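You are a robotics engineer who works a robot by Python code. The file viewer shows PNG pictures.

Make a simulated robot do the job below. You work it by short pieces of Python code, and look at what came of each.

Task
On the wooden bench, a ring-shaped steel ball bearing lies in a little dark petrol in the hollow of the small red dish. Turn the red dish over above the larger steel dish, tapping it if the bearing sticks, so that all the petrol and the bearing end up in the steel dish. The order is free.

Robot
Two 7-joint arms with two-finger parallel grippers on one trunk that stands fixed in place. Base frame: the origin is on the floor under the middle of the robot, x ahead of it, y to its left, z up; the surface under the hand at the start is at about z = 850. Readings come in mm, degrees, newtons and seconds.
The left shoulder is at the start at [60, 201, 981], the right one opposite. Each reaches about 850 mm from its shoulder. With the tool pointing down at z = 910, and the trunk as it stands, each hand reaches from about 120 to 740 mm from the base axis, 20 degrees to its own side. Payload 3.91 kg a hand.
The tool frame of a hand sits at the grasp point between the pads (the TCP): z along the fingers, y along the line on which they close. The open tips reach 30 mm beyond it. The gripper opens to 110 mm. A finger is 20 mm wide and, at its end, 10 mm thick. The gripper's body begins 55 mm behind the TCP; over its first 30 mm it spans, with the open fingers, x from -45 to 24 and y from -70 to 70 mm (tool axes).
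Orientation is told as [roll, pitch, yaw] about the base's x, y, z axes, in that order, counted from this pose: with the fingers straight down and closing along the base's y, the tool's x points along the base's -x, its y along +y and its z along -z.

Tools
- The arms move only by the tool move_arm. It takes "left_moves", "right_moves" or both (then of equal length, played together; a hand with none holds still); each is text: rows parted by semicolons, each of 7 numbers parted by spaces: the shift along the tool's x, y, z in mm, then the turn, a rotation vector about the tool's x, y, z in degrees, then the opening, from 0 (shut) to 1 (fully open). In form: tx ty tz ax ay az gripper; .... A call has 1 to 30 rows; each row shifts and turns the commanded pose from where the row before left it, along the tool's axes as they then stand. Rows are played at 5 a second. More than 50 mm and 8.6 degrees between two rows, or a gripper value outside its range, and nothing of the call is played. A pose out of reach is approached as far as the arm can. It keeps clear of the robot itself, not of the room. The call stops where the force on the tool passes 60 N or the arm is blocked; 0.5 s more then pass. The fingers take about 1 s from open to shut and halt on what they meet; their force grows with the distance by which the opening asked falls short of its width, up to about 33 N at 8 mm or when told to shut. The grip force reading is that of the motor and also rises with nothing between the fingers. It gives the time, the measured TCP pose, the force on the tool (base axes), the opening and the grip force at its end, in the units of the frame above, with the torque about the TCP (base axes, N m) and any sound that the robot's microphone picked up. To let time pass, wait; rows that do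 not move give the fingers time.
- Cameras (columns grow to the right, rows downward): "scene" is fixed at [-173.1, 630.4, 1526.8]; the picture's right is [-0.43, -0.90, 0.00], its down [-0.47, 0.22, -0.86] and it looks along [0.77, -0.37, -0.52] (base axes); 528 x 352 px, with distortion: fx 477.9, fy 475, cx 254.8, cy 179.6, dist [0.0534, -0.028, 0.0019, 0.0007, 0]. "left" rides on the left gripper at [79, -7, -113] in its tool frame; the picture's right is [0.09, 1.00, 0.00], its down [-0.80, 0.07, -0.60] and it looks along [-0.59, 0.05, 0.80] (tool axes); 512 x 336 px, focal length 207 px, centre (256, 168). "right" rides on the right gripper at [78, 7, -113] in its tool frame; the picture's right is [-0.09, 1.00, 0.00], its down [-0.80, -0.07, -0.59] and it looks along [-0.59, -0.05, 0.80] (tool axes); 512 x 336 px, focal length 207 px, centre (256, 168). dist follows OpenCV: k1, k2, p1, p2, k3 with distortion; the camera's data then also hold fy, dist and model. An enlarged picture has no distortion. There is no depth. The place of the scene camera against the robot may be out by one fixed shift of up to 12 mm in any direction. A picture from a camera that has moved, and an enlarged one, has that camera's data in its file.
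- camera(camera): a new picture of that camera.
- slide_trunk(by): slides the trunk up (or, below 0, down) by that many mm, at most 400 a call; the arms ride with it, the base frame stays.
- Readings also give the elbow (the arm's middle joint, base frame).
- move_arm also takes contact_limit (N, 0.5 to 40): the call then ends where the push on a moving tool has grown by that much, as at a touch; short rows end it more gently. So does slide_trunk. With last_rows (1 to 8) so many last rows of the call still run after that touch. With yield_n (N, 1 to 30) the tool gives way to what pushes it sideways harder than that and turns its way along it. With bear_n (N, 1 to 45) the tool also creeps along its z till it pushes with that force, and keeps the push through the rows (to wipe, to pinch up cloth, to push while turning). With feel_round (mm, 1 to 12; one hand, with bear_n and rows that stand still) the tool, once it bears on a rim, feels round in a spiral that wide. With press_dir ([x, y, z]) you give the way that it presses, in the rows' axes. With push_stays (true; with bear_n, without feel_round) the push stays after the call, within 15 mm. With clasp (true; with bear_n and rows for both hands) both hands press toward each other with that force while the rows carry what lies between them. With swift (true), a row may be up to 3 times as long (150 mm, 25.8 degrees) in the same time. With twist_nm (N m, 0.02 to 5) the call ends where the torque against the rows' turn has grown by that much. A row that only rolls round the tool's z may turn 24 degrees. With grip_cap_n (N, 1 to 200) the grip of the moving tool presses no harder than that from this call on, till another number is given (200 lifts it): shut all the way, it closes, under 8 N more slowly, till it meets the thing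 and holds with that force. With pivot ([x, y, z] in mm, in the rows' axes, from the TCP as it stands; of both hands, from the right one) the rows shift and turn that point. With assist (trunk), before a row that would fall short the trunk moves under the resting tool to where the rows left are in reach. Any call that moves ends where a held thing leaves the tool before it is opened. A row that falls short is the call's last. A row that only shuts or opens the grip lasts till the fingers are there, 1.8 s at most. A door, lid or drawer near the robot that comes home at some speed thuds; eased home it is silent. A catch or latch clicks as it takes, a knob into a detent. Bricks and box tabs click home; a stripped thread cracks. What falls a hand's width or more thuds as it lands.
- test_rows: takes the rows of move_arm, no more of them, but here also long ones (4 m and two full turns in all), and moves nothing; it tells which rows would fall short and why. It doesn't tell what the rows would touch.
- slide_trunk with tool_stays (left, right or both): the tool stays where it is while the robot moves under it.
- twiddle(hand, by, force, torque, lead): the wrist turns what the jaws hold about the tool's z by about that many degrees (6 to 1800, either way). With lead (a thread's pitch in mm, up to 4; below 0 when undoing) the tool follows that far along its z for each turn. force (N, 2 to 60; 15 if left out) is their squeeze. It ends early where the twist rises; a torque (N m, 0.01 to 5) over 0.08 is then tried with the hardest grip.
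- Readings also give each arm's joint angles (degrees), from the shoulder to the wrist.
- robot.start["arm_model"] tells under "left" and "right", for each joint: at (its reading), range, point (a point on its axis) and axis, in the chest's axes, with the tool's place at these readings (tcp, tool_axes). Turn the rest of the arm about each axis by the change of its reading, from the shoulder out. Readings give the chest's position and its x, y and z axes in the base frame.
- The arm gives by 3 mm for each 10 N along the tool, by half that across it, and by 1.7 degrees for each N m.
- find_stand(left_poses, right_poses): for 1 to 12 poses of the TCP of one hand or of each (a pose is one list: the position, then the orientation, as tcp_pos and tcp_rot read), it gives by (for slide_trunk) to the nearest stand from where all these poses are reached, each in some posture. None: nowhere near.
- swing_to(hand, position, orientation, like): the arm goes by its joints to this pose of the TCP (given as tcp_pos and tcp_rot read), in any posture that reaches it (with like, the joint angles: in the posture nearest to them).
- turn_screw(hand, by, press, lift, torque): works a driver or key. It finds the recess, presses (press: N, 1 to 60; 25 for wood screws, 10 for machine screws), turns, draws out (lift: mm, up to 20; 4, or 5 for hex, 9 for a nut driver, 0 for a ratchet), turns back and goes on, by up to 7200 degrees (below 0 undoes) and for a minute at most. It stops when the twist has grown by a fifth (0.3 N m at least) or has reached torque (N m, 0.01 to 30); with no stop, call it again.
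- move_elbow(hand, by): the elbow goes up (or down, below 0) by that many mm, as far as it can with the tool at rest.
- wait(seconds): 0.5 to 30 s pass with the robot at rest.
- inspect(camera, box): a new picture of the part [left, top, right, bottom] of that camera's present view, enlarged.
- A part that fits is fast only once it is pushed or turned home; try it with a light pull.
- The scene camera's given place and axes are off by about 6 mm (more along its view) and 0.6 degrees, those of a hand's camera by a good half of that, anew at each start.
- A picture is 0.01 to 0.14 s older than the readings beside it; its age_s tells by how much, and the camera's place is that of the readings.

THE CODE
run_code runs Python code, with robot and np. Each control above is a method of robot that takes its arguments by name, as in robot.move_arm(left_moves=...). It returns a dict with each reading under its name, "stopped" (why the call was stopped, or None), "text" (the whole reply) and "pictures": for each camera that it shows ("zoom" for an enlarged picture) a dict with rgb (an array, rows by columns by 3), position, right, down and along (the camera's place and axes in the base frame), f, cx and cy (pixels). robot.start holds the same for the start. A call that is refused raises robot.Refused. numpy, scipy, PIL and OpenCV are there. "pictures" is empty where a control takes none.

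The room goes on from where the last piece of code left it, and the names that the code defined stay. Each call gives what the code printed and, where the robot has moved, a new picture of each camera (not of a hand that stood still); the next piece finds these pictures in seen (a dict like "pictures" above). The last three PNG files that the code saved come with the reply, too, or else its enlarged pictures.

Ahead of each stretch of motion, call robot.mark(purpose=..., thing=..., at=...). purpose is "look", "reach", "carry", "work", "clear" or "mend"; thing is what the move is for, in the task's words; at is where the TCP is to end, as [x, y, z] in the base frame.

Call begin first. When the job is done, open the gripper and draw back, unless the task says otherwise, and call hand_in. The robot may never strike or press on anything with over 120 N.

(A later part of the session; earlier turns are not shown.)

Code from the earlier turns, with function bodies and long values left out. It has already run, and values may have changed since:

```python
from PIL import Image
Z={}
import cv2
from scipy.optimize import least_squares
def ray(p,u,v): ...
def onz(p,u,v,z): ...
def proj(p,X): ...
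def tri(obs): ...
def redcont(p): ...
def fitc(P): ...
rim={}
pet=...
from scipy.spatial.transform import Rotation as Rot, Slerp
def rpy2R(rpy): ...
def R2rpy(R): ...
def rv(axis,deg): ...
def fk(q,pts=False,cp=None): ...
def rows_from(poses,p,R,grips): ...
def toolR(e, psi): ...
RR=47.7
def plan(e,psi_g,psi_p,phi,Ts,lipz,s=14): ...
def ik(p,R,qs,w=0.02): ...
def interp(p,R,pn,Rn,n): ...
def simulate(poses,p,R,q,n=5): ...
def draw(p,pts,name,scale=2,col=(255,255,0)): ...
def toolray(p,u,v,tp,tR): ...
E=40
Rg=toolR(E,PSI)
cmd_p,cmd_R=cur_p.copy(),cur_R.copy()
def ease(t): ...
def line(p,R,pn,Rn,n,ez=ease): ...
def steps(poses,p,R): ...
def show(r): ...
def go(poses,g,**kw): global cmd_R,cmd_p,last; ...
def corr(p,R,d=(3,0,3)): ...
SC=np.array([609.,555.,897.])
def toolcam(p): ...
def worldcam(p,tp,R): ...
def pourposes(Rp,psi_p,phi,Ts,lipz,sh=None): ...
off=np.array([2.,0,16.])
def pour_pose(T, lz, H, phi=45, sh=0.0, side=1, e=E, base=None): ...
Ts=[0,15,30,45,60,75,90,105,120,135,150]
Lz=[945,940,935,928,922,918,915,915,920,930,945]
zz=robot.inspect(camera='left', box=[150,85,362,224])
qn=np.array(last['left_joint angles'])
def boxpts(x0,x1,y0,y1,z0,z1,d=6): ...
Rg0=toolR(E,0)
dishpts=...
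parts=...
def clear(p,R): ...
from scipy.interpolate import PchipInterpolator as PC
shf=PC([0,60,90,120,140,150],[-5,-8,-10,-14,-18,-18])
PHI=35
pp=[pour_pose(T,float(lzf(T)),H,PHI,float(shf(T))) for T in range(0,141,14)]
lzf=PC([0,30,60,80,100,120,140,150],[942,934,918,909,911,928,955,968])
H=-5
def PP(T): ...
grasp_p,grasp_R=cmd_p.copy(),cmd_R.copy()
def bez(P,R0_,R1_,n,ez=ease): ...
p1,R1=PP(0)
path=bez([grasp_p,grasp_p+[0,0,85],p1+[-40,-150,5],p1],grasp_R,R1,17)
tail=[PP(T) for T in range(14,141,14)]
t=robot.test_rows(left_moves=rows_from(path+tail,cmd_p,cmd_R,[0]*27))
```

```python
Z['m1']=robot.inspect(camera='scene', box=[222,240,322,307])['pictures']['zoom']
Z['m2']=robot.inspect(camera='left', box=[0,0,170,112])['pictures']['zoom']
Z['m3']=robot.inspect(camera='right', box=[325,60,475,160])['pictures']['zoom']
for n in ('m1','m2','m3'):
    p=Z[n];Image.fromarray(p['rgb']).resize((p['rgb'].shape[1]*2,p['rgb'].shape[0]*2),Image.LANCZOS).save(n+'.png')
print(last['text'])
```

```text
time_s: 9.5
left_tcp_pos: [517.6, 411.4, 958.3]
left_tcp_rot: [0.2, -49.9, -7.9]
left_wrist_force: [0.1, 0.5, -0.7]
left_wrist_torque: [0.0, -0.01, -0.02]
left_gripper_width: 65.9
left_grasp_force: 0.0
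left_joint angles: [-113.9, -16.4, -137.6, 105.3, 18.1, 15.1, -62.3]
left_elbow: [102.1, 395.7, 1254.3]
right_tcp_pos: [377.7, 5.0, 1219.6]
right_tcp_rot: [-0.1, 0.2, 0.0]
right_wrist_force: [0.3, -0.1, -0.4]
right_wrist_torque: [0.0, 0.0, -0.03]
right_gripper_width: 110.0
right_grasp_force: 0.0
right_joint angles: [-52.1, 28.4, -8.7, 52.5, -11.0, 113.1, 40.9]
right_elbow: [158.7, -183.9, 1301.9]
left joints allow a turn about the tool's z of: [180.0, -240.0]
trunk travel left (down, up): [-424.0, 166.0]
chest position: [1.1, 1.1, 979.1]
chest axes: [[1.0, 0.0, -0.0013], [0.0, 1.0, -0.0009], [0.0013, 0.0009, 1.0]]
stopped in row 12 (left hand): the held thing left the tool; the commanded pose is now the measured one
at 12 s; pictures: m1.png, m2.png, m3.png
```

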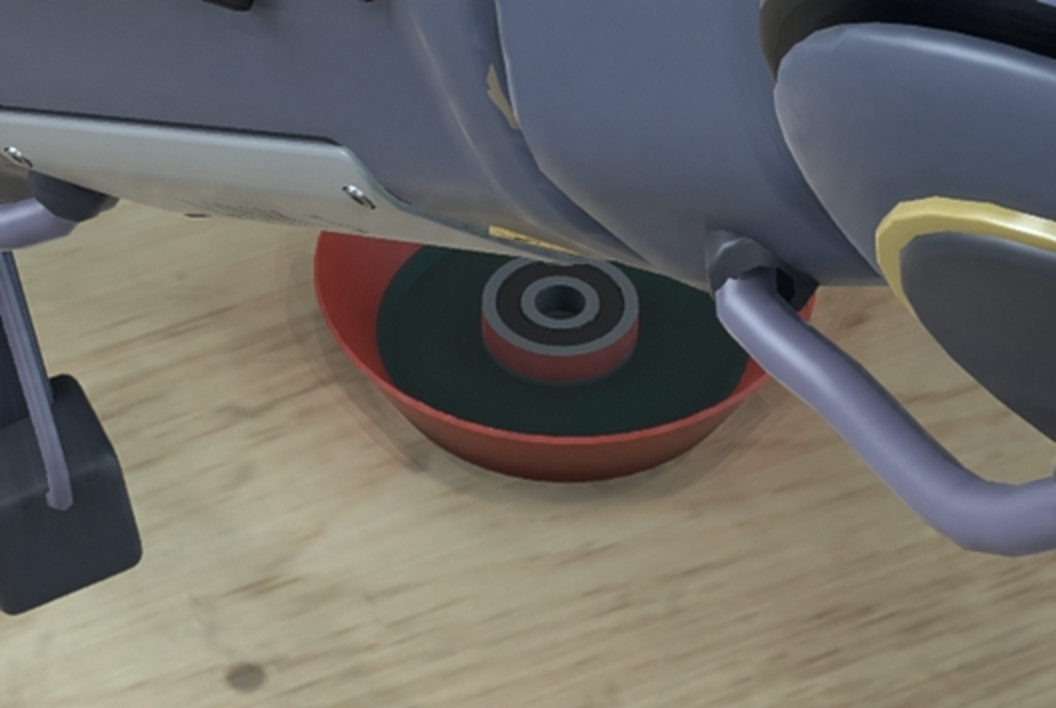

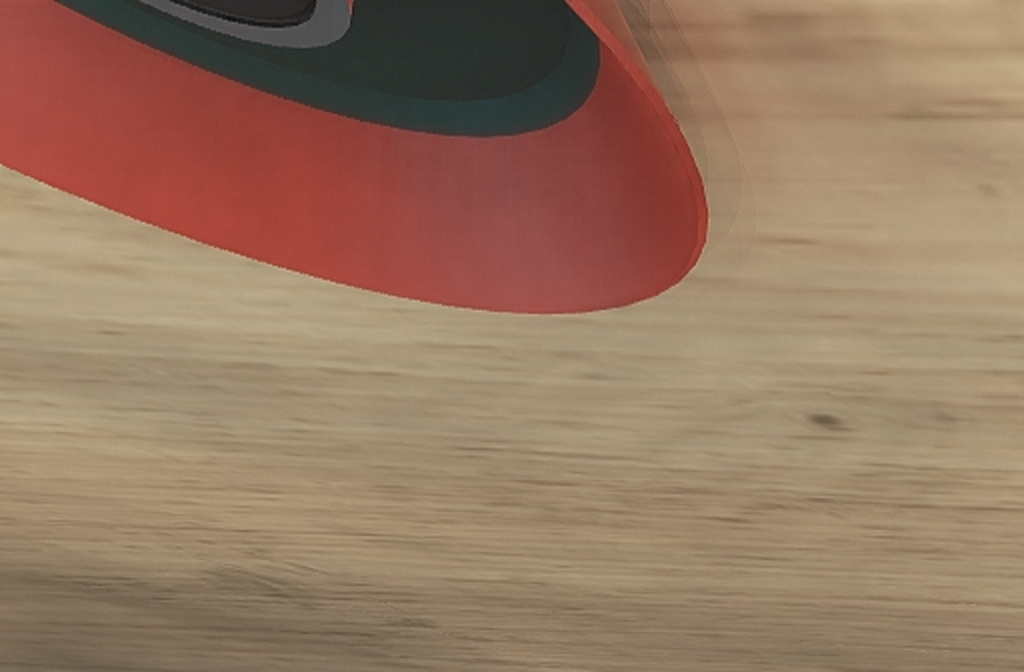

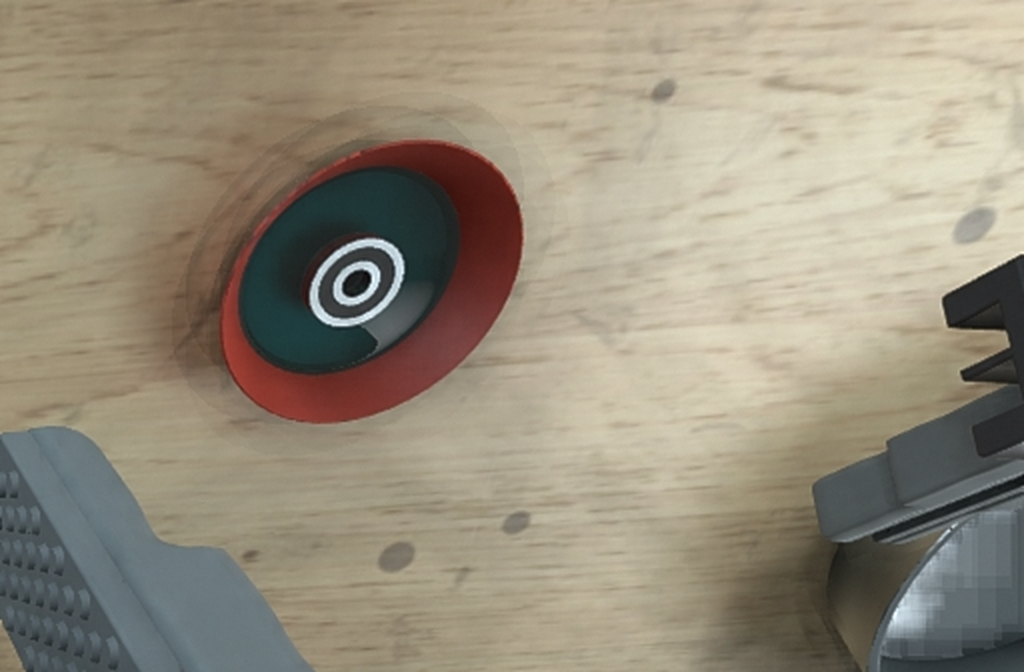

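```python
c=redcont(Z['m3']);hull=cv2.convexHull(c)[:,0,:]
P=np.array([onz(Z['m3'],u,v,873) for u,v in hull]);print('now',fitc(P))
P=np.array([onz(Z['rr'],u,v,873) for u,v in rim['rr']]);print('before',fitc(P))
print(Z['m3']['position'],Z['rr']['position'],Z['m3']['along'],Z['rr']['along'])
print('scene bearing now',onz(Z['m1'],560/2,302/2,863),'before',onz(Z['sr'],264.5,195,863))
P=np.array([onz(Z['m1'],u/2,v/2,873) for u,v in [(314,265),(325,318),(370,378),(450,422),(560,442),(660,432),(740,400),(812,310)]]);print('scene rim now',fitc(P))
P=np.array([onz(Z['sr'],u,v,873) for u,v in rim['sr']]);print('scene rim before',fitc(P))
P=np.array([onz(Z['m3'],u/2,v/2,857) for u,v in [(239,305),(255,250),(305,195),(380,167),(435,180),(459,228),(440,295),(385,352),(312,374),(258,355)]]);print('petrol now',fitc(P))
P=np.array([onz(Z['rr'],u,v,857) for u,v in pet['rr']]);print('petrol before',fitc(P))
for i,(p_,R_) in enumerate(path[:12]): print(i+1,np.round(p_-grasp_p,1))
tc=toolcam(Z['l4'])
for u,v,y in((175,272,-47.5),(831,318,47.5),(198,212,-47.5),(209,315,-47.5),(803,259,47.5),(775,352,47.5)):
    d=ray(tc,u/2,v/2);print(np.round(tc['position']+d*(y-tc['position'][1])/d[1],1))
```

```text
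now (array([480.46646056, 271.05124154]), np.float64(47.62485368149822), np.float64(0.2326191333860943))
before (array([479.59405479, 268.15951762]), np.float64(47.70895175056972), np.float64(0.19752088420579397))
[ 299.4   12.3 1332.2] [ 299.3   12.2 1332. ] [ 0.5905 -0.0528 -0.8053] [ 0.5913 -0.052  -0.8047]
scene bearing now [482.07513926 274.48034232 863.        ] before [480.42051852 270.57232724 863.        ]
scene rim now (array([480.62376869, 274.58735592]), np.float64(48.29521385355349), np.float64(0.16410696397379432))
scene rim before (array([479.18812131, 271.4068626 ]), np.float64(48.130738537377574), np.float64(0.1811742109985228))
petrol now (array([481.21614659, 272.35136429]), np.float64(35.57092393186443), np.float64(0.32241623764909666))
petrol before (array([480.02669079, 269.08712097]), np.float64(35.52396579659165), np.float64(0.28077548305694516))
1 [0.  0.  3.1]
2 [ 0.3  0.8 11.8]
3 [ 1.6  4.  25. ]
4 [ 4.9 12.4 40.3]
5 [10.7 27.8 53.7]
6 [18.3 48.4 63. ]
7 [26.7 72.1 68.6]
8 [35.4 97.4 71.7]
9 [ 44.  123.3  73. ]
10 [ 52.2 149.   73.3]
11 [ 59.9 173.6  72.9]
12 [ 66.7 196.5  72.3]
[  7.5 -47.5  14.5]
[ 8.6 47.5 13.7]
[ 10.1 -47.5  28.5]
[ -8.2 -47.5  28.3]
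[ 8.7 47.5 31.4]
[-9.5 47.5 31.7]
at 12 s; pictures: none, as the robot has not moved
```

```python
RC=np.array([481.2,271.4,872.5])
WA=30.5;DEP=14.
def pinchR(psi,sig):
    h=np.array([np.cos(np.radians(psi)),np.sin(np.radians(psi)),0]);n=np.array([0,0,1.]);a=np.radians(WA)
    z=np.sin(a)*h-np.cos(a)*n;y=sig*(np.cos(a)*h+np.sin(a)*n);return np.c_[np.cross(y,z),y,z]
def pinchoff(sig):  # dish rim centre in tool frame
    R=pinchR(0,sig);return np.array([0,0,30-DEP])+R.T@np.array([46.6,0,0])
def mkparts(sig):
    R=pinchR(0,sig);o=pinchoff(sig)
    d=np.array([R.T@np.array([(47.6-13.3*t)*np.cos(a),(47.6-13.3*t)*np.sin(a),-23*t])+o for t in(0,.5,1) for a in np.linspace(0,6.28,48)])
    P=dict(parts);P['dish']=d;P['fing']=np.r_[boxpts(-10,10,-12,12,0,30,4),boxpts(-12,12,-22,22,-55,0,4)];return P
def pour2(T,lz,H,phi,sig,sh=0.):
    Rp=pinchR(0,sig);a=np.radians(phi);pd=np.array([np.cos(a),np.sin(a),0]);ax=np.cross([0,0,1],pd)
    Q=rv(ax,T);zt=(Q@Rp)[:,2];Y=rv([0,0,1],H-np.degrees(np.arctan2(zt[1],zt[0])))
    lip=np.array([SC[0],SC[1],lz])+sh*(Y@pd);c=lip-Y@Q@pd*RR;R=Y@Q@Rp
    return (c-R@pinchoff(sig),R)
def pour3(T,lz,psi,phi,sig,sh=0.):  # dish heading psi given directly
    Rp=pinchR(0,sig);a=np.radians(phi);pd=np.array([np.cos(a),np.sin(a),0]);ax=np.cross([0,0,1],pd)
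    Q=rv(ax,T);Y=rv([0,0,1],psi)
    lip=np.array([SC[0],SC[1],lz])+sh*(Y@pd);c=lip-Y@Q@pd*RR;R=Y@Q@Rp
    return (c-R@pinchoff(sig),R)
qn=np.array(last['left_joint angles'])
Ts=list(range(0,136,15))
lzf=PC([0,30,60,80,100,120,135,150],[942,934,918,909,911,930,955,975])
for sig in (1,-1):
  for phi in (50,-50):
    for a0,a1 in ((33,33),(50,20),(20,50),(60,60),(10,10)):
        Rq=pinchR(a0+np.sign(phi)*40 if False else 10,sig);pq=RC-Rq@pinchoff(sig)
        pp=[pour3(T,float(lzf(T)),(a0+(a1-a0)*T/135)+np.sign(phi)*(90-abs(phi)),phi,sig,float(shf(T))) for T in Ts]
        poses=[(pq-Rq[:,2]*70,Rq),(pq,Rq),(pq+[0,0,70],Rq)]+pp
        t=robot.test_rows(left_moves=rows_from(poses,cmd_p,cmd_R,[0]*len(poses)))['text']
        print(sig,phi,a0,a1,t[:150])
```

```text
1 50 33 33 every row is in reach
1 50 50 20 every row is in reach
1 50 20 50 every row is in reach
1 50 60 60 left hand would fall short: row 4 (row 4: joint 4 at its end (1 is at the shoulder); short by 9.0 mm and 2.0 degrees; another posture of the arm reach
1 50 10 10 left hand would fall short: row 11, 12, 13 (row 11: joint 4 at its end (1 is at the shoulder); short by 20.0 mm and 15.0 degrees; no clear posture rea
1 -50 33 33 every row is in reach
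1 -50 50 20 every row is in reach
1 -50 20 50 every row is in reach
1 -50 60 60 left hand would fall short: row 10, 11, 12, 13 (row 10: joint 4 at its end (1 is at the shoulder); short by 15.0 mm and 9.0 degrees; no clear posture 
1 -50 10 10 every row is in reach
-1 50 33 33 every row is in reach
-1 50 50 20 every row is in reach
-1 50 20 50 every row is in reach
-1 50 60 60 left hand would fall short: row 4 (row 4: joint 4 at its end (1 is at the shoulder); short by 8.0 mm and 2.0 degrees; another posture of the arm reach
-1 50 10 10 left hand would fall short: row 11, 12, 13 (row 11: joint 4 at its end (1 is at the shoulder); short by 20.0 mm and 15.0 degrees; no clear posture rea
-1 -50 33 33 every row is in reach
-1 -50 50 20 every row is in reach
-1 -50 20 50 every row is in reach
-1 -50 60 60 left hand would fall short: row 10, 11, 12, 13 (row 10: joint 4 at its end (1 is at the shoulder); short by 15.0 mm and 9.0 degrees; no clear posture 
-1 -50 10 10 every row is in reach
at 12 s; pictures: scene, left
```

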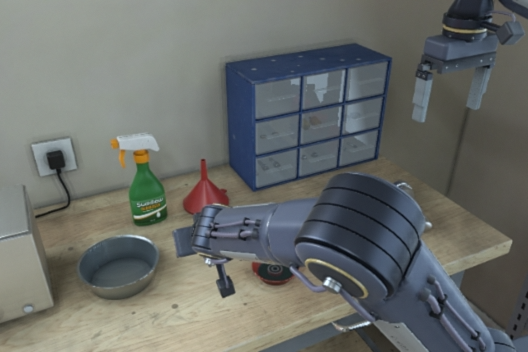

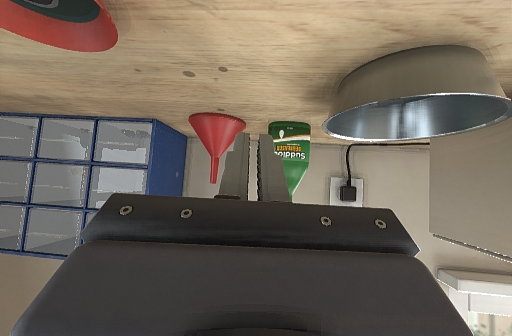

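```python
parts0=dict(parts)
def simq(poses,p,R,q,n=4):
    out=[]
    for pn,Rn in poses:
        for pp_,RR_ in interp(p,R,pn,Rn,n): q,err=ik(pp_,RR_,q)
        out.append((q,err,fk(q,True)[2]));p,R=pn,Rn
    return out
for sig,phi,a0,a1,psig in ((1,45,20,45,10),(-1,45,20,45,10),(1,-45,45,20,0),(-1,-45,45,20,0)):
    parts=parts0;parts=mkparts(sig)
    Rq=pinchR(psig,sig);pq=RC-Rq@pinchoff(sig)
    pp=[pour3(T,float(lzf(T)),(a0+(a1-a0)*T/135)+np.sign(phi)*(90-abs(phi))*(-1),phi,sig,float(shf(T))) for T in Ts]
    pp2=[pour3(T,float(lzf(T)),(a0+(a1-a0)*T/135)+np.sign(phi)*(90-abs(phi)),phi,sig,float(shf(T))) for T in Ts]
    poses=[(pq-Rq[:,2]*70,Rq),(pq,Rq),(pq+[0,0,70],Rq)]+pp2
    print(sig,phi,a0,a1)
    for (p_,R_),(q,err,P),T in zip(poses,simq(poses,cmd_p,cmd_R,qn),[-3,-2,-1]+Ts):
        if T in (15,45,75,105): continue
        c=clear(p_,R_)
        print(T,np.round(p_),np.round(q).astype(int),'%.0f'%err,'wr',np.round(P[5]).astype(int),'el',np.round(P[3]).astype(int),{k:min(v) for k,v in c.items()})
```

```text
1 45 20 45
-3 [392. 256. 947.] [-129    4 -127  131  -46   29  -46] 0 wr [ 290  238 1123] el [  43  299 1304] {'dish': 59, 'fing': 64, 'body': 107, 'cam': 156, 'wrist': 192}
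-2 [427. 262. 886.] [-129  -18 -125  129  -85   36  -16] 0 wr [ 325  244 1063] el [ 126  389 1254] {'dish': 0, 'fing': 4, 'body': 47, 'cam': 95, 'wrist': 132}
-1 [427. 262. 956.] [-120   -4 -115  123  -54   36  -41] 0 wr [ 325  244 1133] el [  72  338 1290] {'dish': 69, 'fing': 74, 'body': 117, 'cam': 165, 'wrist': 202}
0 [604. 456. 956.] [-129  -63  -90   73 -114   97  -12] 23 wr [ 532  371 1126] el [ 249  475 1045] {'dish': 19, 'fing': 27, 'body': 110, 'cam': 143, 'wrist': 202}
30 [606. 471. 989.] [-128  -58  -88   57  -88   88  -12] 0 wr [ 529  462 1179] el [ 237  476 1070] {'dish': 36, 'fing': 57, 'body': 132, 'cam': 147, 'wrist': 190}
60 [ 596.  501. 1000.] [-116  -65  -73   56  -75   80  -10] 0 wr [ 473  563 1152] el [ 196  509 1019] {'dish': 39, 'fing': 72, 'body': 86, 'cam': 118, 'wrist': 117}
90 [576. 535. 996.] [-106  -79  -59   60  -64   70  -10] 0 wr [ 411  633 1069] el [153 524 933] {'dish': 46, 'fing': 83, 'body': 38, 'cam': 90, 'wrist': 93}
120 [553. 559. 998.] [-96 -84 -70  66 -25  50 -26] 0 wr [371 651 973] el [ 93 529 899] {'dish': 59, 'fing': 69, 'body': 28, 'cam': 53, 'wrist': 52}
135 [ 544.  565. 1006.] [-93 -84 -78  69   6  44 -45] 0 wr [367 638 933] el [ 76 530 899] {'dish': 76, 'fing': 69, 'body': 21, 'cam': 41, 'wrist': 3}
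-1 45 20 45
-3 [392. 256. 947.] [-129    4 -127  131  -46   29  134] 0 wr [ 290  238 1123] el [  43  299 1304] {'dish': 59, 'fing': 64, 'body': 107, 'cam': 163, 'wrist': 192}
-2 [427. 262. 886.] [-129  -18 -125  129  -85   36  164] 0 wr [ 325  244 1063] el [ 126  389 1254] {'dish': 0, 'fing': 4, 'body': 47, 'cam': 102, 'wrist': 132}
-1 [427. 262. 956.] [-120   -4 -115  123  -54   36  139] 0 wr [ 325  244 1133] el [  72  338 1290] {'dish': 69, 'fing': 74, 'body': 117, 'cam': 172, 'wrist': 202}
0 [604. 456. 956.] [-129  -63  -90   73 -114   97  168] 23 wr [ 532  371 1126] el [ 249  475 1045] {'dish': 19, 'fing': 27, 'body': 110, 'cam': 157, 'wrist': 202}
30 [606. 471. 989.] [-128  -58  -88   57  -88   88  168] 0 wr [ 529  462 1179] el [ 237  476 1070] {'dish': 36, 'fing': 57, 'body': 125, 'cam': 191, 'wrist': 189}
60 [ 596.  501. 1000.] [-116  -65  -73   56  -75   80  170] 0 wr [ 473  563 1152] el [ 196  509 1019] {'dish': 39, 'fing': 72, 'body': 86, 'cam': 139, 'wrist': 118}
90 [576. 535. 996.] [-106  -79  -59   60  -64   70  170] 0 wr [ 411  633 1070] el [153 524 933] {'dish': 46, 'fing': 83, 'body': 45, 'cam': 65, 'wrist': 92}
120 [553. 559. 998.] [-96 -84 -70  66 -25  50 154] 0 wr [371 651 973] el [ 93 529 899] {'dish': 59, 'fing': 69, 'body': 20, 'cam': 59, 'wrist': 52}
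135 [ 544.  565. 1006.] [-93 -84 -78  69   6  44 135] 0 wr [367 638 933] el [ 76 530 899] {'dish': 76, 'fing': 69, 'body': 11, 'cam': 76, 'wrist': 3}
1 -45 45 20
-3 [391. 271. 947.] [-117    9 -125  130  -17   23  -89] 0 wr [ 287  271 1123] el [  37  274 1310] {'dish': 59, 'fing': 64, 'body': 107, 'cam': 156, 'wrist': 192}
-2 [426. 271. 886.] [-128  -14 -131  128  -74   25  -37] 0 wr [ 323  271 1063] el [ 110  375 1267] {'dish': 0, 'fing': 4, 'body': 47, 'cam': 95, 'wrist': 132}
-1 [426. 271. 956.] [-119   -1 -121  123  -36   29  -70] 0 wr [ 323  271 1133] el [  62  322 1297] {'dish': 69, 'fing': 74, 'body': 117, 'cam': 165, 'wrist': 202}
0 [517. 592. 956.] [-110  -37 -126   65  -33   55 -118] 0 wr [ 413  592 1132] el [ 127  474 1171] {'dish': 19, 'fing': 27, 'body': 76, 'cam': 87, 'wrist': 132}
30 [532. 588. 989.] [-129  -37 -134   57  -61   74 -113] 0 wr [ 491  522 1179] el [ 189  444 1178] {'dish': 36, 'fing': 57, 'body': 106, 'cam': 91, 'wrist': 161}
60 [ 555.  566. 1000.] [-129  -61  -90   62 -129  107 -119] 14 wr [ 540  430 1148] el [ 246  474 1056] {'dish': 39, 'fing': 72, 'body': 93, 'cam': 147, 'wrist': 179}
90 [577. 533. 996.] [-129  -72  -90   76 -164  114 -133] 42 wr [ 542  354 1061] el [262 473 993] {'dish': 46, 'fing': 83, 'body': 45, 'cam': 155, 'wrist': 137}
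120 [589. 502. 998.] [-129  -62 -114   87 -164  111 -132] 69 wr [515 324 997] el [ 247  474 1051] {'dish': 59, 'fing': 69, 'body': 20, 'cam': 126, 'wrist': 52}
135 [ 591.  492. 1006.] [-129  -55 -122   93 -164  108 -133] 91 wr [491 325 989] el [ 234  471 1088] {'dish': 76, 'fing': 69, 'body': 11, 'cam': 117, 'wrist': 3}
-1 -45 45 20
-3 [391. 271. 947.] [-129    7 -136  130  -24   24   98] 0 wr [ 287  271 1123] el [  35  288 1307] {'dish': 59, 'fing': 64, 'body': 107, 'cam': 163, 'wrist': 192}
-2 [426. 271. 886.] [-129  -14 -132  128  -74   24  142] 0 wr [ 322  271 1063] el [ 110  374 1268] {'dish': 0, 'fing': 4, 'body': 47, 'cam': 102, 'wrist': 132}
-1 [426. 271. 956.] [-120   -1 -123  123  -36   29  110] 0 wr [ 322  271 1133] el [  62  322 1297] {'dish': 69, 'fing': 74, 'body': 117, 'cam': 172, 'wrist': 202}
0 [517. 592. 956.] [-110  -36 -128   65  -32   55   62] 0 wr [ 413  592 1132] el [ 128  472 1173] {'dish': 19, 'fing': 27, 'body': 56, 'cam': 143, 'wrist': 132}
30 [532. 588. 989.] [-129  -37 -134   57  -61   74   67] 0 wr [ 491  522 1179] el [ 189  444 1178] {'dish': 36, 'fing': 57, 'body': 89, 'cam': 146, 'wrist': 161}
60 [ 555.  566. 1000.] [-129  -61  -90   62 -129  107   61] 14 wr [ 540  430 1148] el [ 246  474 1056] {'dish': 39, 'fing': 72, 'body': 107, 'cam': 113, 'wrist': 180}
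90 [577. 533. 996.] [-129  -72  -90   76 -164  114   47] 42 wr [ 542  354 1061] el [262 473 993] {'dish': 46, 'fing': 83, 'body': 57, 'cam': 83, 'wrist': 138}
120 [589. 502. 998.] [-129  -62 -114   87 -164  111   48] 69 wr [515 324 998] el [ 247  474 1052] {'dish': 59, 'fing': 69, 'body': 28, 'cam': 42, 'wrist': 52}
135 [ 591.  492. 1006.] [-129  -55 -122   93 -164  108   47] 91 wr [491 325 989] el [ 234  471 1088] {'dish': 76, 'fing': 69, 'body': 21, 'cam': 30, 'wrist': 3}
at 12 s; pictures: none, as the robot has not moved
```

```python
SIG=-1;PSG=-40
parts=parts0;parts=mkparts(SIG)
Rq=pinchR(PSG,SIG);pq=RC-Rq@pinchoff(SIG)
pre=pq-Rq[:,2]*70
print(np.round(pq,1),np.round(pre,1),np.round(R2rpy(Rq),1))
cands=[]
for seed in ([40,20,0,110,0,20,0],[60,25,30,110,20,20,30],[20,15,-20,110,-30,20,60],[50,20,10,115,60,20,-30],[50,20,10,115,-60,20,90]):
    q,err=ik(pre,Rq,np.array(seed,float));_,_,P=fk(q,True)
    tr=[fk(qn+(q-qn)*t,True) for t in np.linspace(0,1,11)]
    print(np.round(q),round(err,2),'elbow',np.round(P[3]))
    print('  tcp',[tuple(np.round(x[0]).astype(int).tolist()) for x in tr])
    cands.append(q)
```

```text
[439.3 306.6 886.3] [412.1 329.4 946.6] [-30.5   0.   50. ]
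[ 33.   4.   7. 112.  14.  44.  12.] 0.0 elbow [  79.  330. 1293.]
  tcp [(516, 412, 959), (502, 416, 984), (488, 417, 1005), (476, 412, 1021), (465, 404, 1029), (456, 393, 1029), (449, 380, 1020), (442, 367, 1005), (434, 354, 985), (424, 341, 965), (412, 329, 947)]
[ 58.   5.  34. 112.  11.  44.  15.] 0.0 elbow [  74.  340. 1289.]
  tcp [(516, 412, 959), (501, 418, 988), (487, 419, 1014), (474, 414, 1032), (464, 404, 1040), (456, 391, 1037), (450, 377, 1023), (443, 363, 1004), (435, 351, 982), (424, 339, 961), (412, 329, 947)]
[ 18.   4.  -8. 112.  16.  45.  10.] 0.02 elbow [  82.  325. 1295.]
  tcp [(516, 412, 959), (503, 415, 981), (489, 415, 1001), (477, 411, 1015), (466, 403, 1023), (457, 393, 1023), (449, 380, 1016), (442, 367, 1003), (433, 355, 985), (423, 342, 966), (412, 329, 947)]
[ 38.   4.  12. 112.  14.  44.  12.] 0.02 elbow [  78.  331. 1292.]
  tcp [(516, 412, 959), (502, 417, 984), (488, 417, 1007), (475, 413, 1023), (465, 404, 1031), (456, 393, 1031), (449, 380, 1021), (442, 366, 1005), (434, 353, 985), (424, 341, 965), (412, 329, 947)]
[ 53.   4.  28. 112.  12.  44.  14.] 0.03 elbow [  75.  337. 1290.]
  tcp [(516, 412, 959), (502, 418, 987), (487, 418, 1012), (474, 414, 1030), (464, 404, 1038), (456, 392, 1035), (450, 378, 1023), (443, 364, 1005), (435, 351, 983), (424, 340, 962), (412, 329, 947)]
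at 12 s; pictures: none, as the robot has not moved
```

```python
robot.mark(purpose='mend',thing='small red dish',at=[float(x) for x in np.round(pq)])
r=robot.swing_to(hand='left',position=[float(x) for x in pre],orientation=[float(x) for x in R2rpy(Rq)],like=[20.,4.,-6.,112.,16.,45.,10.])
last=r;show(r)
cmd_p,cmd_R=pre.copy(),Rq.copy()
```

```text
{'stopped': None, 'time_s': 16.2, 'left_tcp_pos': [412.0, 328.4, 946.7], 'left_tcp_rot': [-30.8, 0.0, 50.0], 'left_wrist_force': [0.2, 1.0, 0.2], 'left_wrist_torque': [0.0, -0.03, -0.02], 'left_gripper_width': 0.0, 'left_grasp_force': 5.3, 'left_joint angles': [15.6, 3.6, -11.1, 112.4, 16.3, 44.7, 9.6], 'left_elbow': [79.6, 320.9, 1295.1]}
['trunk travel left (down, up): [-424.0, 166.0]']
at 16 s; pictures: scene, left
```

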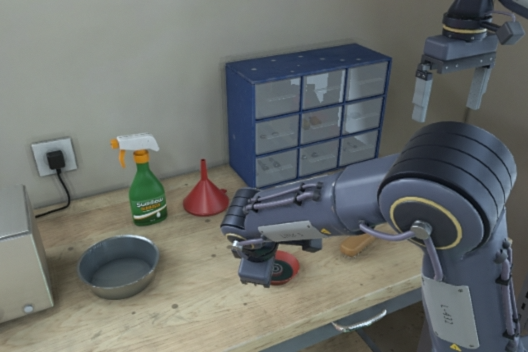

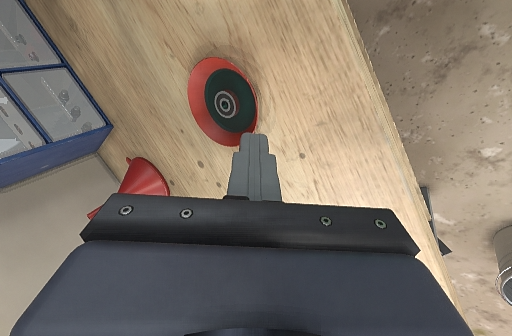

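```python
Z['p1']=robot.inspect(camera='left', box=[150,48,310,153])['pictures']['zoom']
Z['p1r']=robot.inspect(camera='right', box=[335,72,419,132])['pictures']['zoom']
p=worldcam(Z['p1'],cmd_p,cmd_R)
c=redcont(Z['p1']);hull=cv2.convexHull(c)[:,0,:]
for z in (869,871,872.5,874,876):
    P=np.array([onz(p,u,v,z) for u,v in hull]);cc,r_,s=fitc(P)
    keep=np.abs(np.linalg.norm(P[:,:2]-cc,axis=1)-r_)<1.0;cc,r_,s=fitc(P[keep])
    print('rim',z,np.round(cc,1),round(r_,2),round(s,2),np.round(cmd_R.T@(np.r_[cc,z]-pq),1))
print('want',np.round(pinchoff(SIG),1))
ring=[RC+47.6*np.array([np.cos(a),np.sin(a),0]) for a in np.linspace(0,2*np.pi,36)]
tips=[cmd_p+cmd_R@np.array([x,0,30]) for x in (-10,10)]+[pq+cmd_R@np.array([x,0,30]) for x in (-10,10)]
draw(p,ring+tips,'a.png')
lzf=PC([0,30,60,80,100,120,135],[942,934,918,909,913,945,985])
for phi,a0,a1 in ((-35,40,25),(-40,40,20),(-40,25,25),(-45,20,20),(-35,30,20)):
    pp=[pour3(T,float(lzf(T)),(a0+(a1-a0)*T/135)-(90-abs(phi)),phi,SIG,float(shf(T))) for T in Ts]
    poses=[(pq,Rq),(pq+[0,0,70],Rq)]+pp+pp[::-1][3::3]+[(pq+[0,0,70],Rq),(pq,Rq)]
    print(phi,a0,a1,robot.test_rows(left_moves=rows_from(poses,cmd_p,cmd_R,[0]*len(poses)))['text'][:200])
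```

```text
rim 869 [482.8 273.7] 48.51 0.31 [ -2.8 -38.1  42.5]
rim 871 [480.9 274. ] 47.96 0.3 [ -1.9 -37.8  40. ]
rim 872.5 [479.5 274.3] 47.55 0.3 [ -1.1 -37.5  38.1]
rim 874 [478.2 274.5] 47.14 0.3 [ -0.4 -37.2  36.2]
rim 876 [476.3 274.8] 46.58 0.3 [  0.5 -36.8  33.6]
want [  0.  -40.2  39.7]
-35 40 25 every row is in reach
-40 40 20 every row is in reach
-40 25 25 every row is in reach
-45 20 20 every row is in reach
-35 30 20 every row is in reach
at 16 s; pictures: scene, a.png
```

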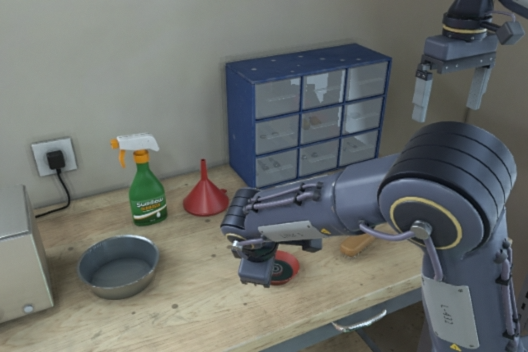

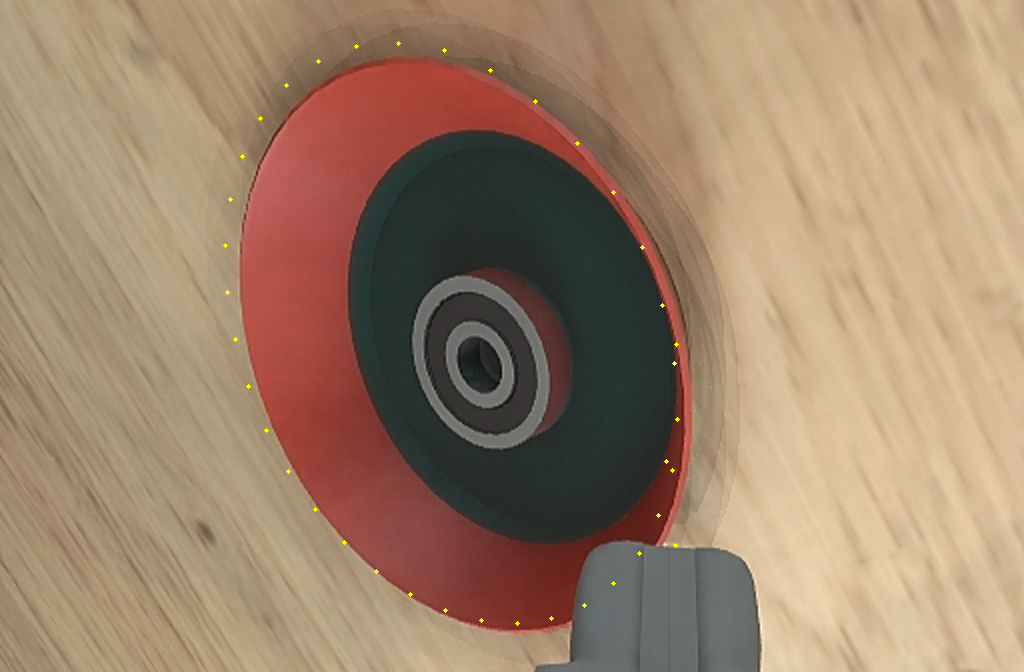

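```python
RC=np.array([479.2,274.4,872.3]);pq=RC-Rq@pinchoff(SIG)
robot.mark(purpose='mend',thing='small red dish',at=[float(x) for x in np.round(pq)])
path=line(cmd_p,cmd_R,pq-Rq[:,2]*19,Rq,5)
r=go(path,0.155,grip_cap_n=200)
Z['p2']=robot.inspect(camera='left', box=[140,60,340,191])['pictures']['zoom']
p=worldcam(Z['p2'],cmd_p,cmd_R)
c=redcont(Z['p2']);hull=cv2.convexHull(c)[:,0,:]
for z in (869,871,872.5,874):
    P=np.array([onz(p,u,v,z) for u,v in hull]);cc,r_,s=fitc(P)
    keep=np.abs(np.linalg.norm(P[:,:2]-cc,axis=1)-r_)<1.0;cc,r_,s=fitc(P[keep])
    print('rim',z,np.round(cc,1),round(r_,2),round(s,2),np.round(cmd_R.T@(np.r_[cc,z]-pq),1))
ring=[RC+47.6*np.array([np.cos(a),np.sin(a),0]) for a in np.linspace(0,2*np.pi,36)]
w=last['left_gripper_width']/2
tips=[cmd_p+cmd_R@np.array([x,y,30]) for x in (-10,10) for y in(-w,w)]
draw(p,ring+tips,'a.png')
```

```text
{'stopped': None, 'time_s': 17.7, 'left_tcp_pos': [429.1, 315.0, 902.3], 'left_tcp_rot': [-30.8, 0.1, 50.0], 'left_wrist_force': [0.0, 0.8, 0.3], 'left_wrist_torque': [-0.01, 0.02, -0.01], 'left_gripper_width': 17.0, 'left_grasp_force': 0.0, 'left_joint angles': [19.8, 10.5, -6.0, 114.1, 19.6, 36.3, 6.4], 'left_elbow': [118.6, 334.8, 1287.6], "left joints allow a turn about the tool's z of": [190.0, -200.0]}
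["left joints allow a turn about the tool's z of: [190.0, -200.0]", 'trunk travel left (down, up): [-424.0, 166.0]']
cmd [429.9 315.8 902.5] [-30.5   0.   50. ]
rim 869 [482.5 273.3] 48.47 0.38 [ -1.3 -41.3  44.1]
rim 871 [480.3 273.5] 47.74 0.38 [ -0.  -40.7  41.5]
rim 872.5 [478.7 273.6] 47.18 0.37 [  0.9 -40.3  39.5]
rim 874 [477.1 273.8] 46.63 0.37 [  1.8 -39.9  37.6]
at 18 s; pictures: scene, left, a.png
```

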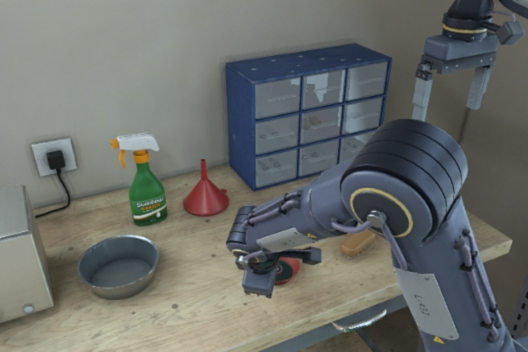

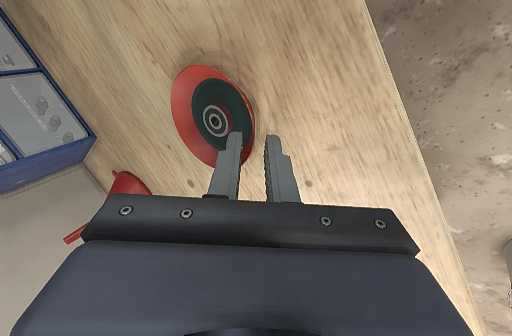

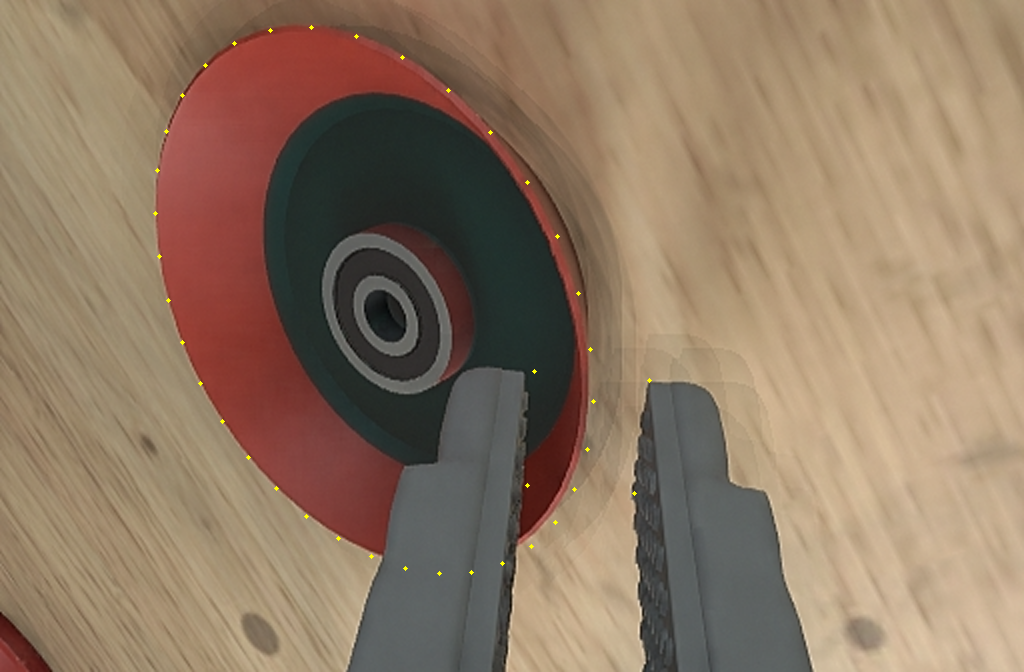

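```python
pq=pq+Rq@np.array([0.3,0.4,1.0])
robot.mark(purpose='mend',thing='small red dish',at=[float(x) for x in np.round(pq)])
path=line(cmd_p,cmd_R,pq,Rq,4)
r=go(path,0.11,contact_limit=6)
if r['stopped'] is None:
    r=go([(cmd_p,cmd_R)]*3,0.0)
Z['p3']=robot.inspect(camera='left', box=[140,70,340,201])['pictures']['zoom']
Image.fromarray(Z['p3']['rgb']).resize((1024,672),Image.LANCZOS).save('a.png')
```

```text
{'stopped': None, 'time_s': 19.0, 'left_tcp_pos': [437.0, 309.3, 886.0], 'left_tcp_rot': [-30.7, 0.3, 49.9], 'left_wrist_force': [-0.5, -0.8, 0.7], 'left_wrist_torque': [-0.02, 0.01, 0.01], 'left_gripper_width': 12.3, 'left_grasp_force': 0.0, 'left_joint angles': [20.0, 13.7, -5.3, 114.2, 21.2, 33.3, 5.0], 'left_elbow': [134.4, 340.4, 1280.0], "left joints allow a turn about the tool's z of": [250.0, -200.0]}
["left joints allow a turn about the tool's z of: [250.0, -200.0]", 'trunk travel left (down, up): [-424.0, 166.0]']
cmd [437.2 309.2 885. ] [-30.5   0.   50. ]
{'stopped': None, 'time_s': 20.6, 'left_tcp_pos': [437.4, 309.1, 886.2], 'left_tcp_rot': [-30.8, 0.3, 49.9], 'left_wrist_force': [0.9, -0.1, 0.2], 'left_mean force': [-0.2, -0.26, 0.09], 'left_wrist_torque': [-0.01, -0.06, -0.02], 'left_gripper_width': 2.9, 'left_grasp_force': 33.0, 'left_joint angles': [20.1, 13.7, -5.3, 114.1, 21.3, 33.4, 4.9], 'left_elbow': [134.4, 340.4, 1280.0], "left joints allow a turn about the tool's z of": [250.0, -200.0]}
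["left joints allow a turn about the tool's z of: [250.0, -200.0]", 'trunk travel left (down, up): [-424.0, 166.0]']
cmd [437.2 309.2 885. ] [-30.5   0.   50. ]
at 21 s; pictures: scene, left, a.png
```

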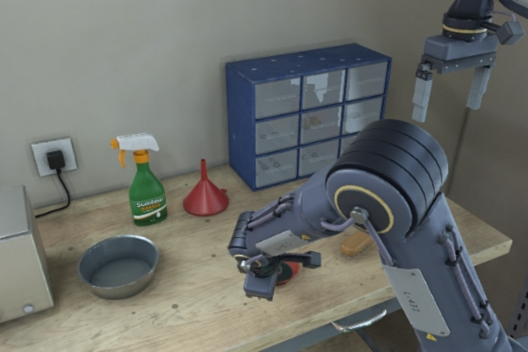

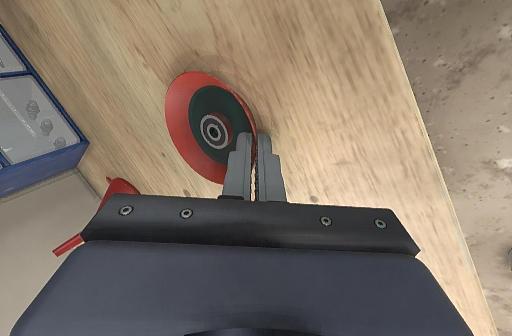

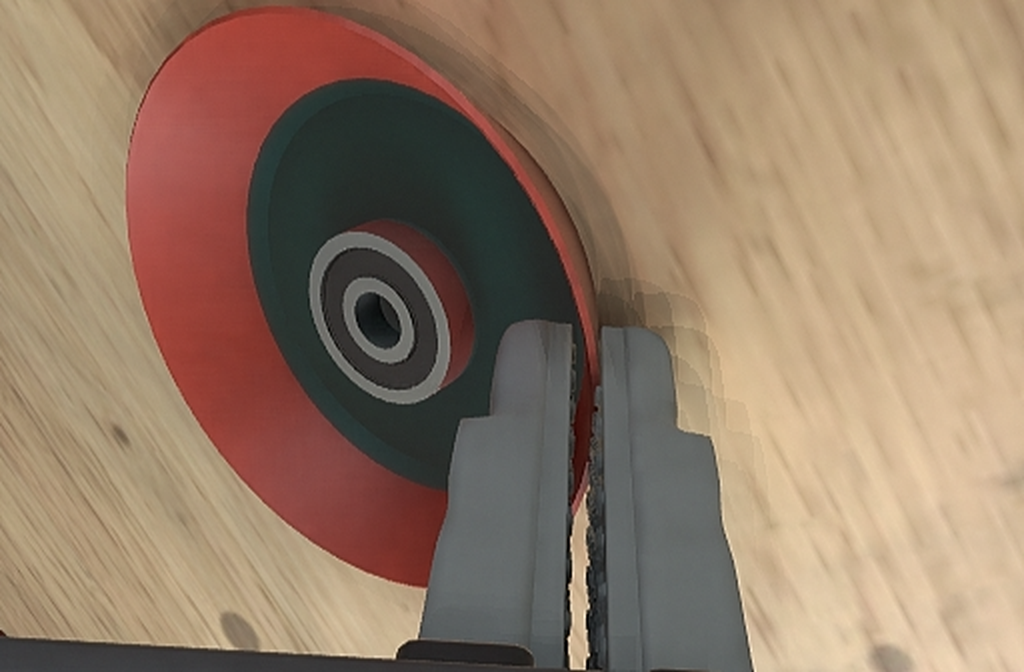

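```python
grasp_p,grasp_R=cmd_p.copy(),cmd_R.copy()
def dishfit(pic,x0=None):
    # rim circle (centre, normal) in the tool frame from the red outline
    tc=toolcam(pic);c=redcont(pic);hull=cv2.convexHull(c)[:,0,:].astype(float)
    D=np.array([ray(tc,u,v) for u,v in hull]);o=tc['position'];n0=pinchR(0,SIG).T@np.array([0,0,1.])
    def f(x):
        n=Rot.from_rotvec([x[3],x[4],0]).as_matrix()@n0
        t=((x[:3]-o)@n)/(D@n);return np.linalg.norm(o+D*t[:,None]-x[:3],axis=1)-47.6
    s=least_squares(f,np.r_[pinchoff(SIG),0,0],loss='cauchy',f_scale=0.3)
    return np.round(s.x[:3],1),np.round(np.degrees(s.x[3:]),1)
print('on bench',dishfit(Z['p3']))
robot.mark(purpose='carry',thing='small red dish',at=[float(x) for x in np.round(grasp_p+[0,0,10])])
r=go(line(cmd_p,cmd_R,grasp_p+[0,0,10],Rq,3)+[(grasp_p+[0,0,10],Rq)]*3,0.0)
Z['p4']=robot.inspect(camera='left', box=[140,70,340,201])['pictures']['zoom']
print('lifted',dishfit(Z['p4']))
Image.fromarray(Z['p4']['rgb']).resize((1024,672),Image.LANCZOS).save('a.png')
```

```text
on bench (array([  0. , -38.4,  39.7]), array([ 0.9, -1.1]))
{'stopped': None, 'time_s': 21.9, 'left_tcp_pos': [436.8, 310.0, 895.1], 'left_tcp_rot': [-30.5, 0.2, 49.9], 'left_wrist_force': [0.7, 0.6, 0.0], 'left_mean force': [0.07, -0.09, -0.51], 'left_wrist_torque': [0.03, 0.01, 0.02], 'left_gripper_width': 2.9, 'left_grasp_force': 32.9, 'left_joint angles': [19.1, 12.5, -5.7, 113.6, 19.9, 34.9, 7.0], 'left_elbow': [129.2, 337.6, 1282.4], "left joints allow a turn about the tool's z of": [250.0, -200.0]}
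["left joints allow a turn about the tool's z of: [250.0, -200.0]", 'trunk travel left (down, up): [-424.0, 166.0]']
cmd [437.2 309.2 895. ] [-30.5   0.   50. ]
lifted (array([ -0.4, -39.1,  40.7]), array([ 0.2, -1.2]))
at 22 s; pictures: scene, left, a.png
```

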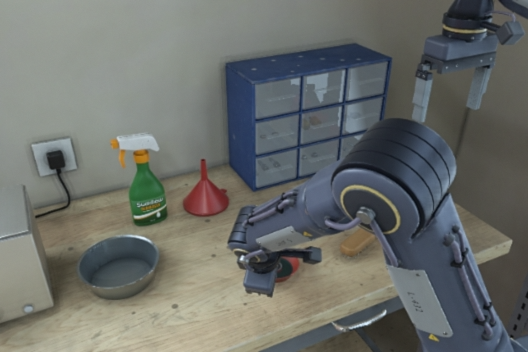

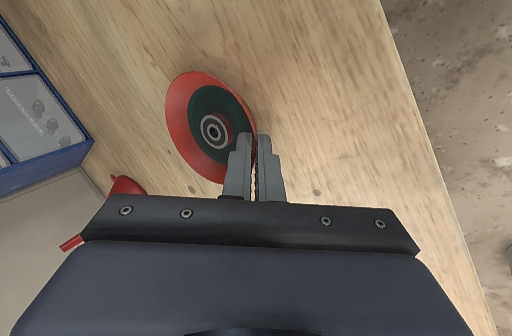

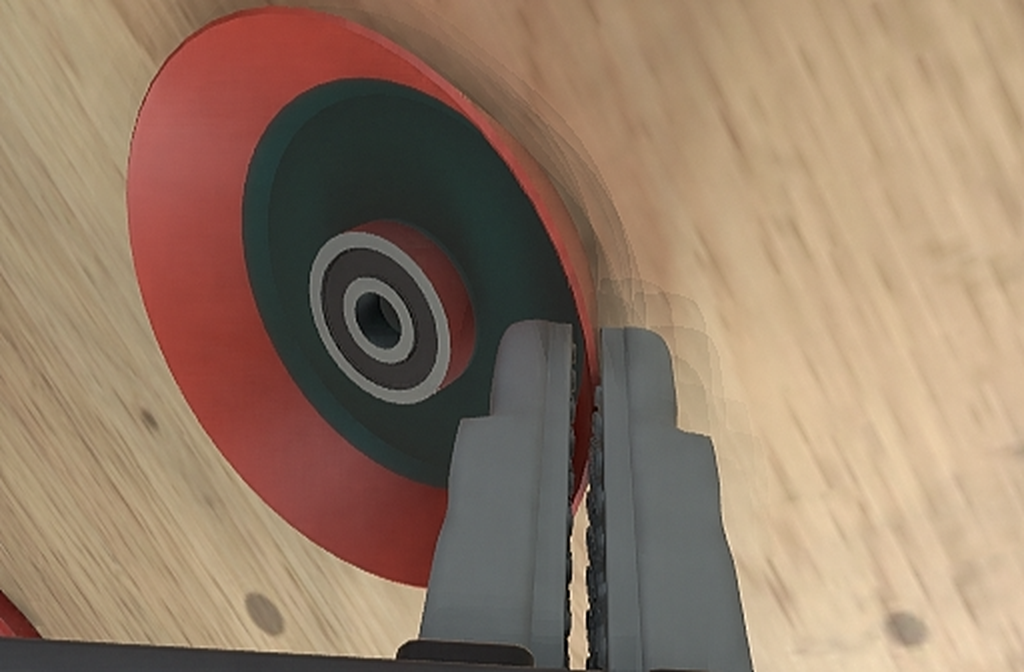

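```python
qn=np.array(last['left_joint angles'])
lzf=PC([0,30,60,80,100,120,135],[940,930,912,904,910,945,985])
shf=PC([0,60,90,120,135],[0,-4,-10,-16,-18])
for phi,a0,a1 in ((-40,25,25),(-40,32,18)):
    def PP(T): return pour3(T,float(lzf(T)),(a0+(a1-a0)*T/135)-(90-abs(phi)),phi,SIG,float(shf(T)))
    pp=[PP(T) for T in Ts]
    poses=[(grasp_p+[10,40,70],Rq)]+pp
    print(phi,a0,a1,robot.test_rows(left_moves=rows_from(poses,cmd_p,cmd_R,[0]*len(poses)))['text'][:200])
    for (p_,R_),(q,err,P),T in zip(poses,simq(poses,cmd_p,cmd_R,qn),[-1]+Ts):
        c=clear(p_,R_)
        print(T,np.round(p_),np.round(q).astype(int),'%.0f'%err,'wr',np.round(P[5]).astype(int),'el',np.round(P[3]).astype(int),{k:min(v) for k,v in c.items()})
```

```text
-40 25 25 every row is in reach
-1 [447. 349. 955.] [ 19   9  -7 103  16  48  11] 0 wr [ 367  416 1132] el [ 111  333 1288] {'dish': 68, 'fing': 73, 'body': 115, 'cam': 171, 'wrist': 201}
0 [539. 621. 954.] [ 41  45 -11  35  24  78  12] 0 wr [ 445  665 1130] el [ 239  432 1152] {'dish': 17, 'fing': 24, 'body': 30, 'cam': 132, 'wrist': 88}
15 [542. 616. 972.] [ 32  40 -18  41  13  71  15] 0 wr [ 468  616 1164] el [ 246  398 1184] {'dish': 29, 'fing': 41, 'body': 44, 'cam': 149, 'wrist': 110}
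30 [547. 605. 987.] [ 20  38 -26  47   0  65  20] 0 wr [ 494  560 1180] el [ 255  361 1206] {'dish': 35, 'fing': 54, 'body': 64, 'cam': 148, 'wrist': 138}
45 [553. 591. 994.] [  9  39 -35  52 -13  60  28] 0 wr [ 522  501 1176] el [ 269  322 1217] {'dish': 36, 'fing': 63, 'body': 87, 'cam': 133, 'wrist': 169}
60 [562. 574. 997.] [ -2  43 -44  57 -25  58  37] 0 wr [ 549  443 1154] el [ 290  280 1216] {'dish': 37, 'fing': 69, 'body': 103, 'cam': 116, 'wrist': 180}
75 [570. 555. 995.] [-10  50 -53  60 -35  57  46] 0 wr [ 573  391 1118] el [ 315  236 1200] {'dish': 39, 'fing': 74, 'body': 76, 'cam': 99, 'wrist': 156}
90 [579. 537. 995.] [-14  58 -60  61 -43  59  52] 0 wr [ 593  348 1075] el [ 339  195 1171] {'dish': 43, 'fing': 82, 'body': 56, 'cam': 86, 'wrist': 139}
105 [587. 519. 998.] [-17  67 -65  60 -50  62  57] 0 wr [ 607  317 1029] el [ 358  162 1135] {'dish': 49, 'fing': 78, 'body': 41, 'cam': 72, 'wrist': 106}
120 [ 594.  503. 1016.] [-18  74 -71  60 -56  67  58] 0 wr [615 300 997] el [ 369  140 1101] {'dish': 69, 'fing': 87, 'body': 42, 'cam': 68, 'wrist': 76}
135 [ 600.  490. 1039.] [-18  80 -76  59 -62  70  59] 0 wr [616 298 970] el [ 376  126 1071] {'dish': 102, 'fing': 101, 'body': 46, 'cam': 68, 'wrist': 40}
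-40 32 18 every row is in reach
-1 [447. 349. 955.] [ 19   9  -7 103  16  48  11] 0 wr [ 367  416 1132] el [ 111  333 1288] {'dish': 68, 'fing': 73, 'body': 115, 'cam': 171, 'wrist': 201}
0 [532. 612. 954.] [ 39  39 -13  46  24  70  17] 0 wr [ 433  645 1130] el [ 226  417 1182] {'dish': 17, 'fing': 24, 'body': 40, 'cam': 142, 'wrist': 100}
15 [536. 609. 972.] [ 29  37 -20  47  12  67  21] 0 wr [ 463  602 1164] el [ 239  388 1199] {'dish': 29, 'fing': 41, 'body': 53, 'cam': 151, 'wrist': 117}
30 [543. 601. 987.] [ 18  37 -28  49  -1  64  25] 0 wr [ 494  552 1180] el [ 254  355 1211] {'dish': 35, 'fing': 54, 'body': 70, 'cam': 148, 'wrist': 142}
45 [552. 589. 994.] [  8  39 -36  52 -14  61  31] 0 wr [ 524  497 1176] el [ 271  320 1217] {'dish': 36, 'fing': 63, 'body': 91, 'cam': 133, 'wrist': 171}
60 [561. 573. 997.] [ -2  43 -44  56 -26  58  38] 0 wr [ 550  442 1154] el [ 290  280 1215] {'dish': 37, 'fing': 69, 'body': 103, 'cam': 116, 'wrist': 180}
75 [570. 556. 995.] [-10  49 -52  60 -36  56  46] 0 wr [ 571  391 1118] el [ 313  238 1202] {'dish': 39, 'fing': 74, 'body': 76, 'cam': 99, 'wrist': 156}
90 [578. 538. 995.] [-15  57 -59  63 -45  56  53] 0 wr [ 584  349 1075] el [ 334  194 1178] {'dish': 43, 'fing': 82, 'body': 56, 'cam': 86, 'wrist': 139}
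105 [585. 521. 998.] [-19  66 -66  66 -53  57  59] 0 wr [ 591  318 1029] el [ 351  155 1145] {'dish': 49, 'fing': 78, 'body': 41, 'cam': 72, 'wrist': 106}
120 [ 589.  505. 1016.] [-21  73 -72  67 -60  59  64] 0 wr [591 301 996] el [ 361  125 1113] {'dish': 69, 'fing': 87, 'body': 42, 'cam': 68, 'wrist': 76}
135 [ 593.  492. 1039.] [-22  80 -79  70 -67  60  68] 0 wr [585 299 970] el [ 367  104 1080] {'dish': 102, 'fing': 101, 'body': 46, 'cam': 68, 'wrist': 40}
at 22 s; pictures: scene
```

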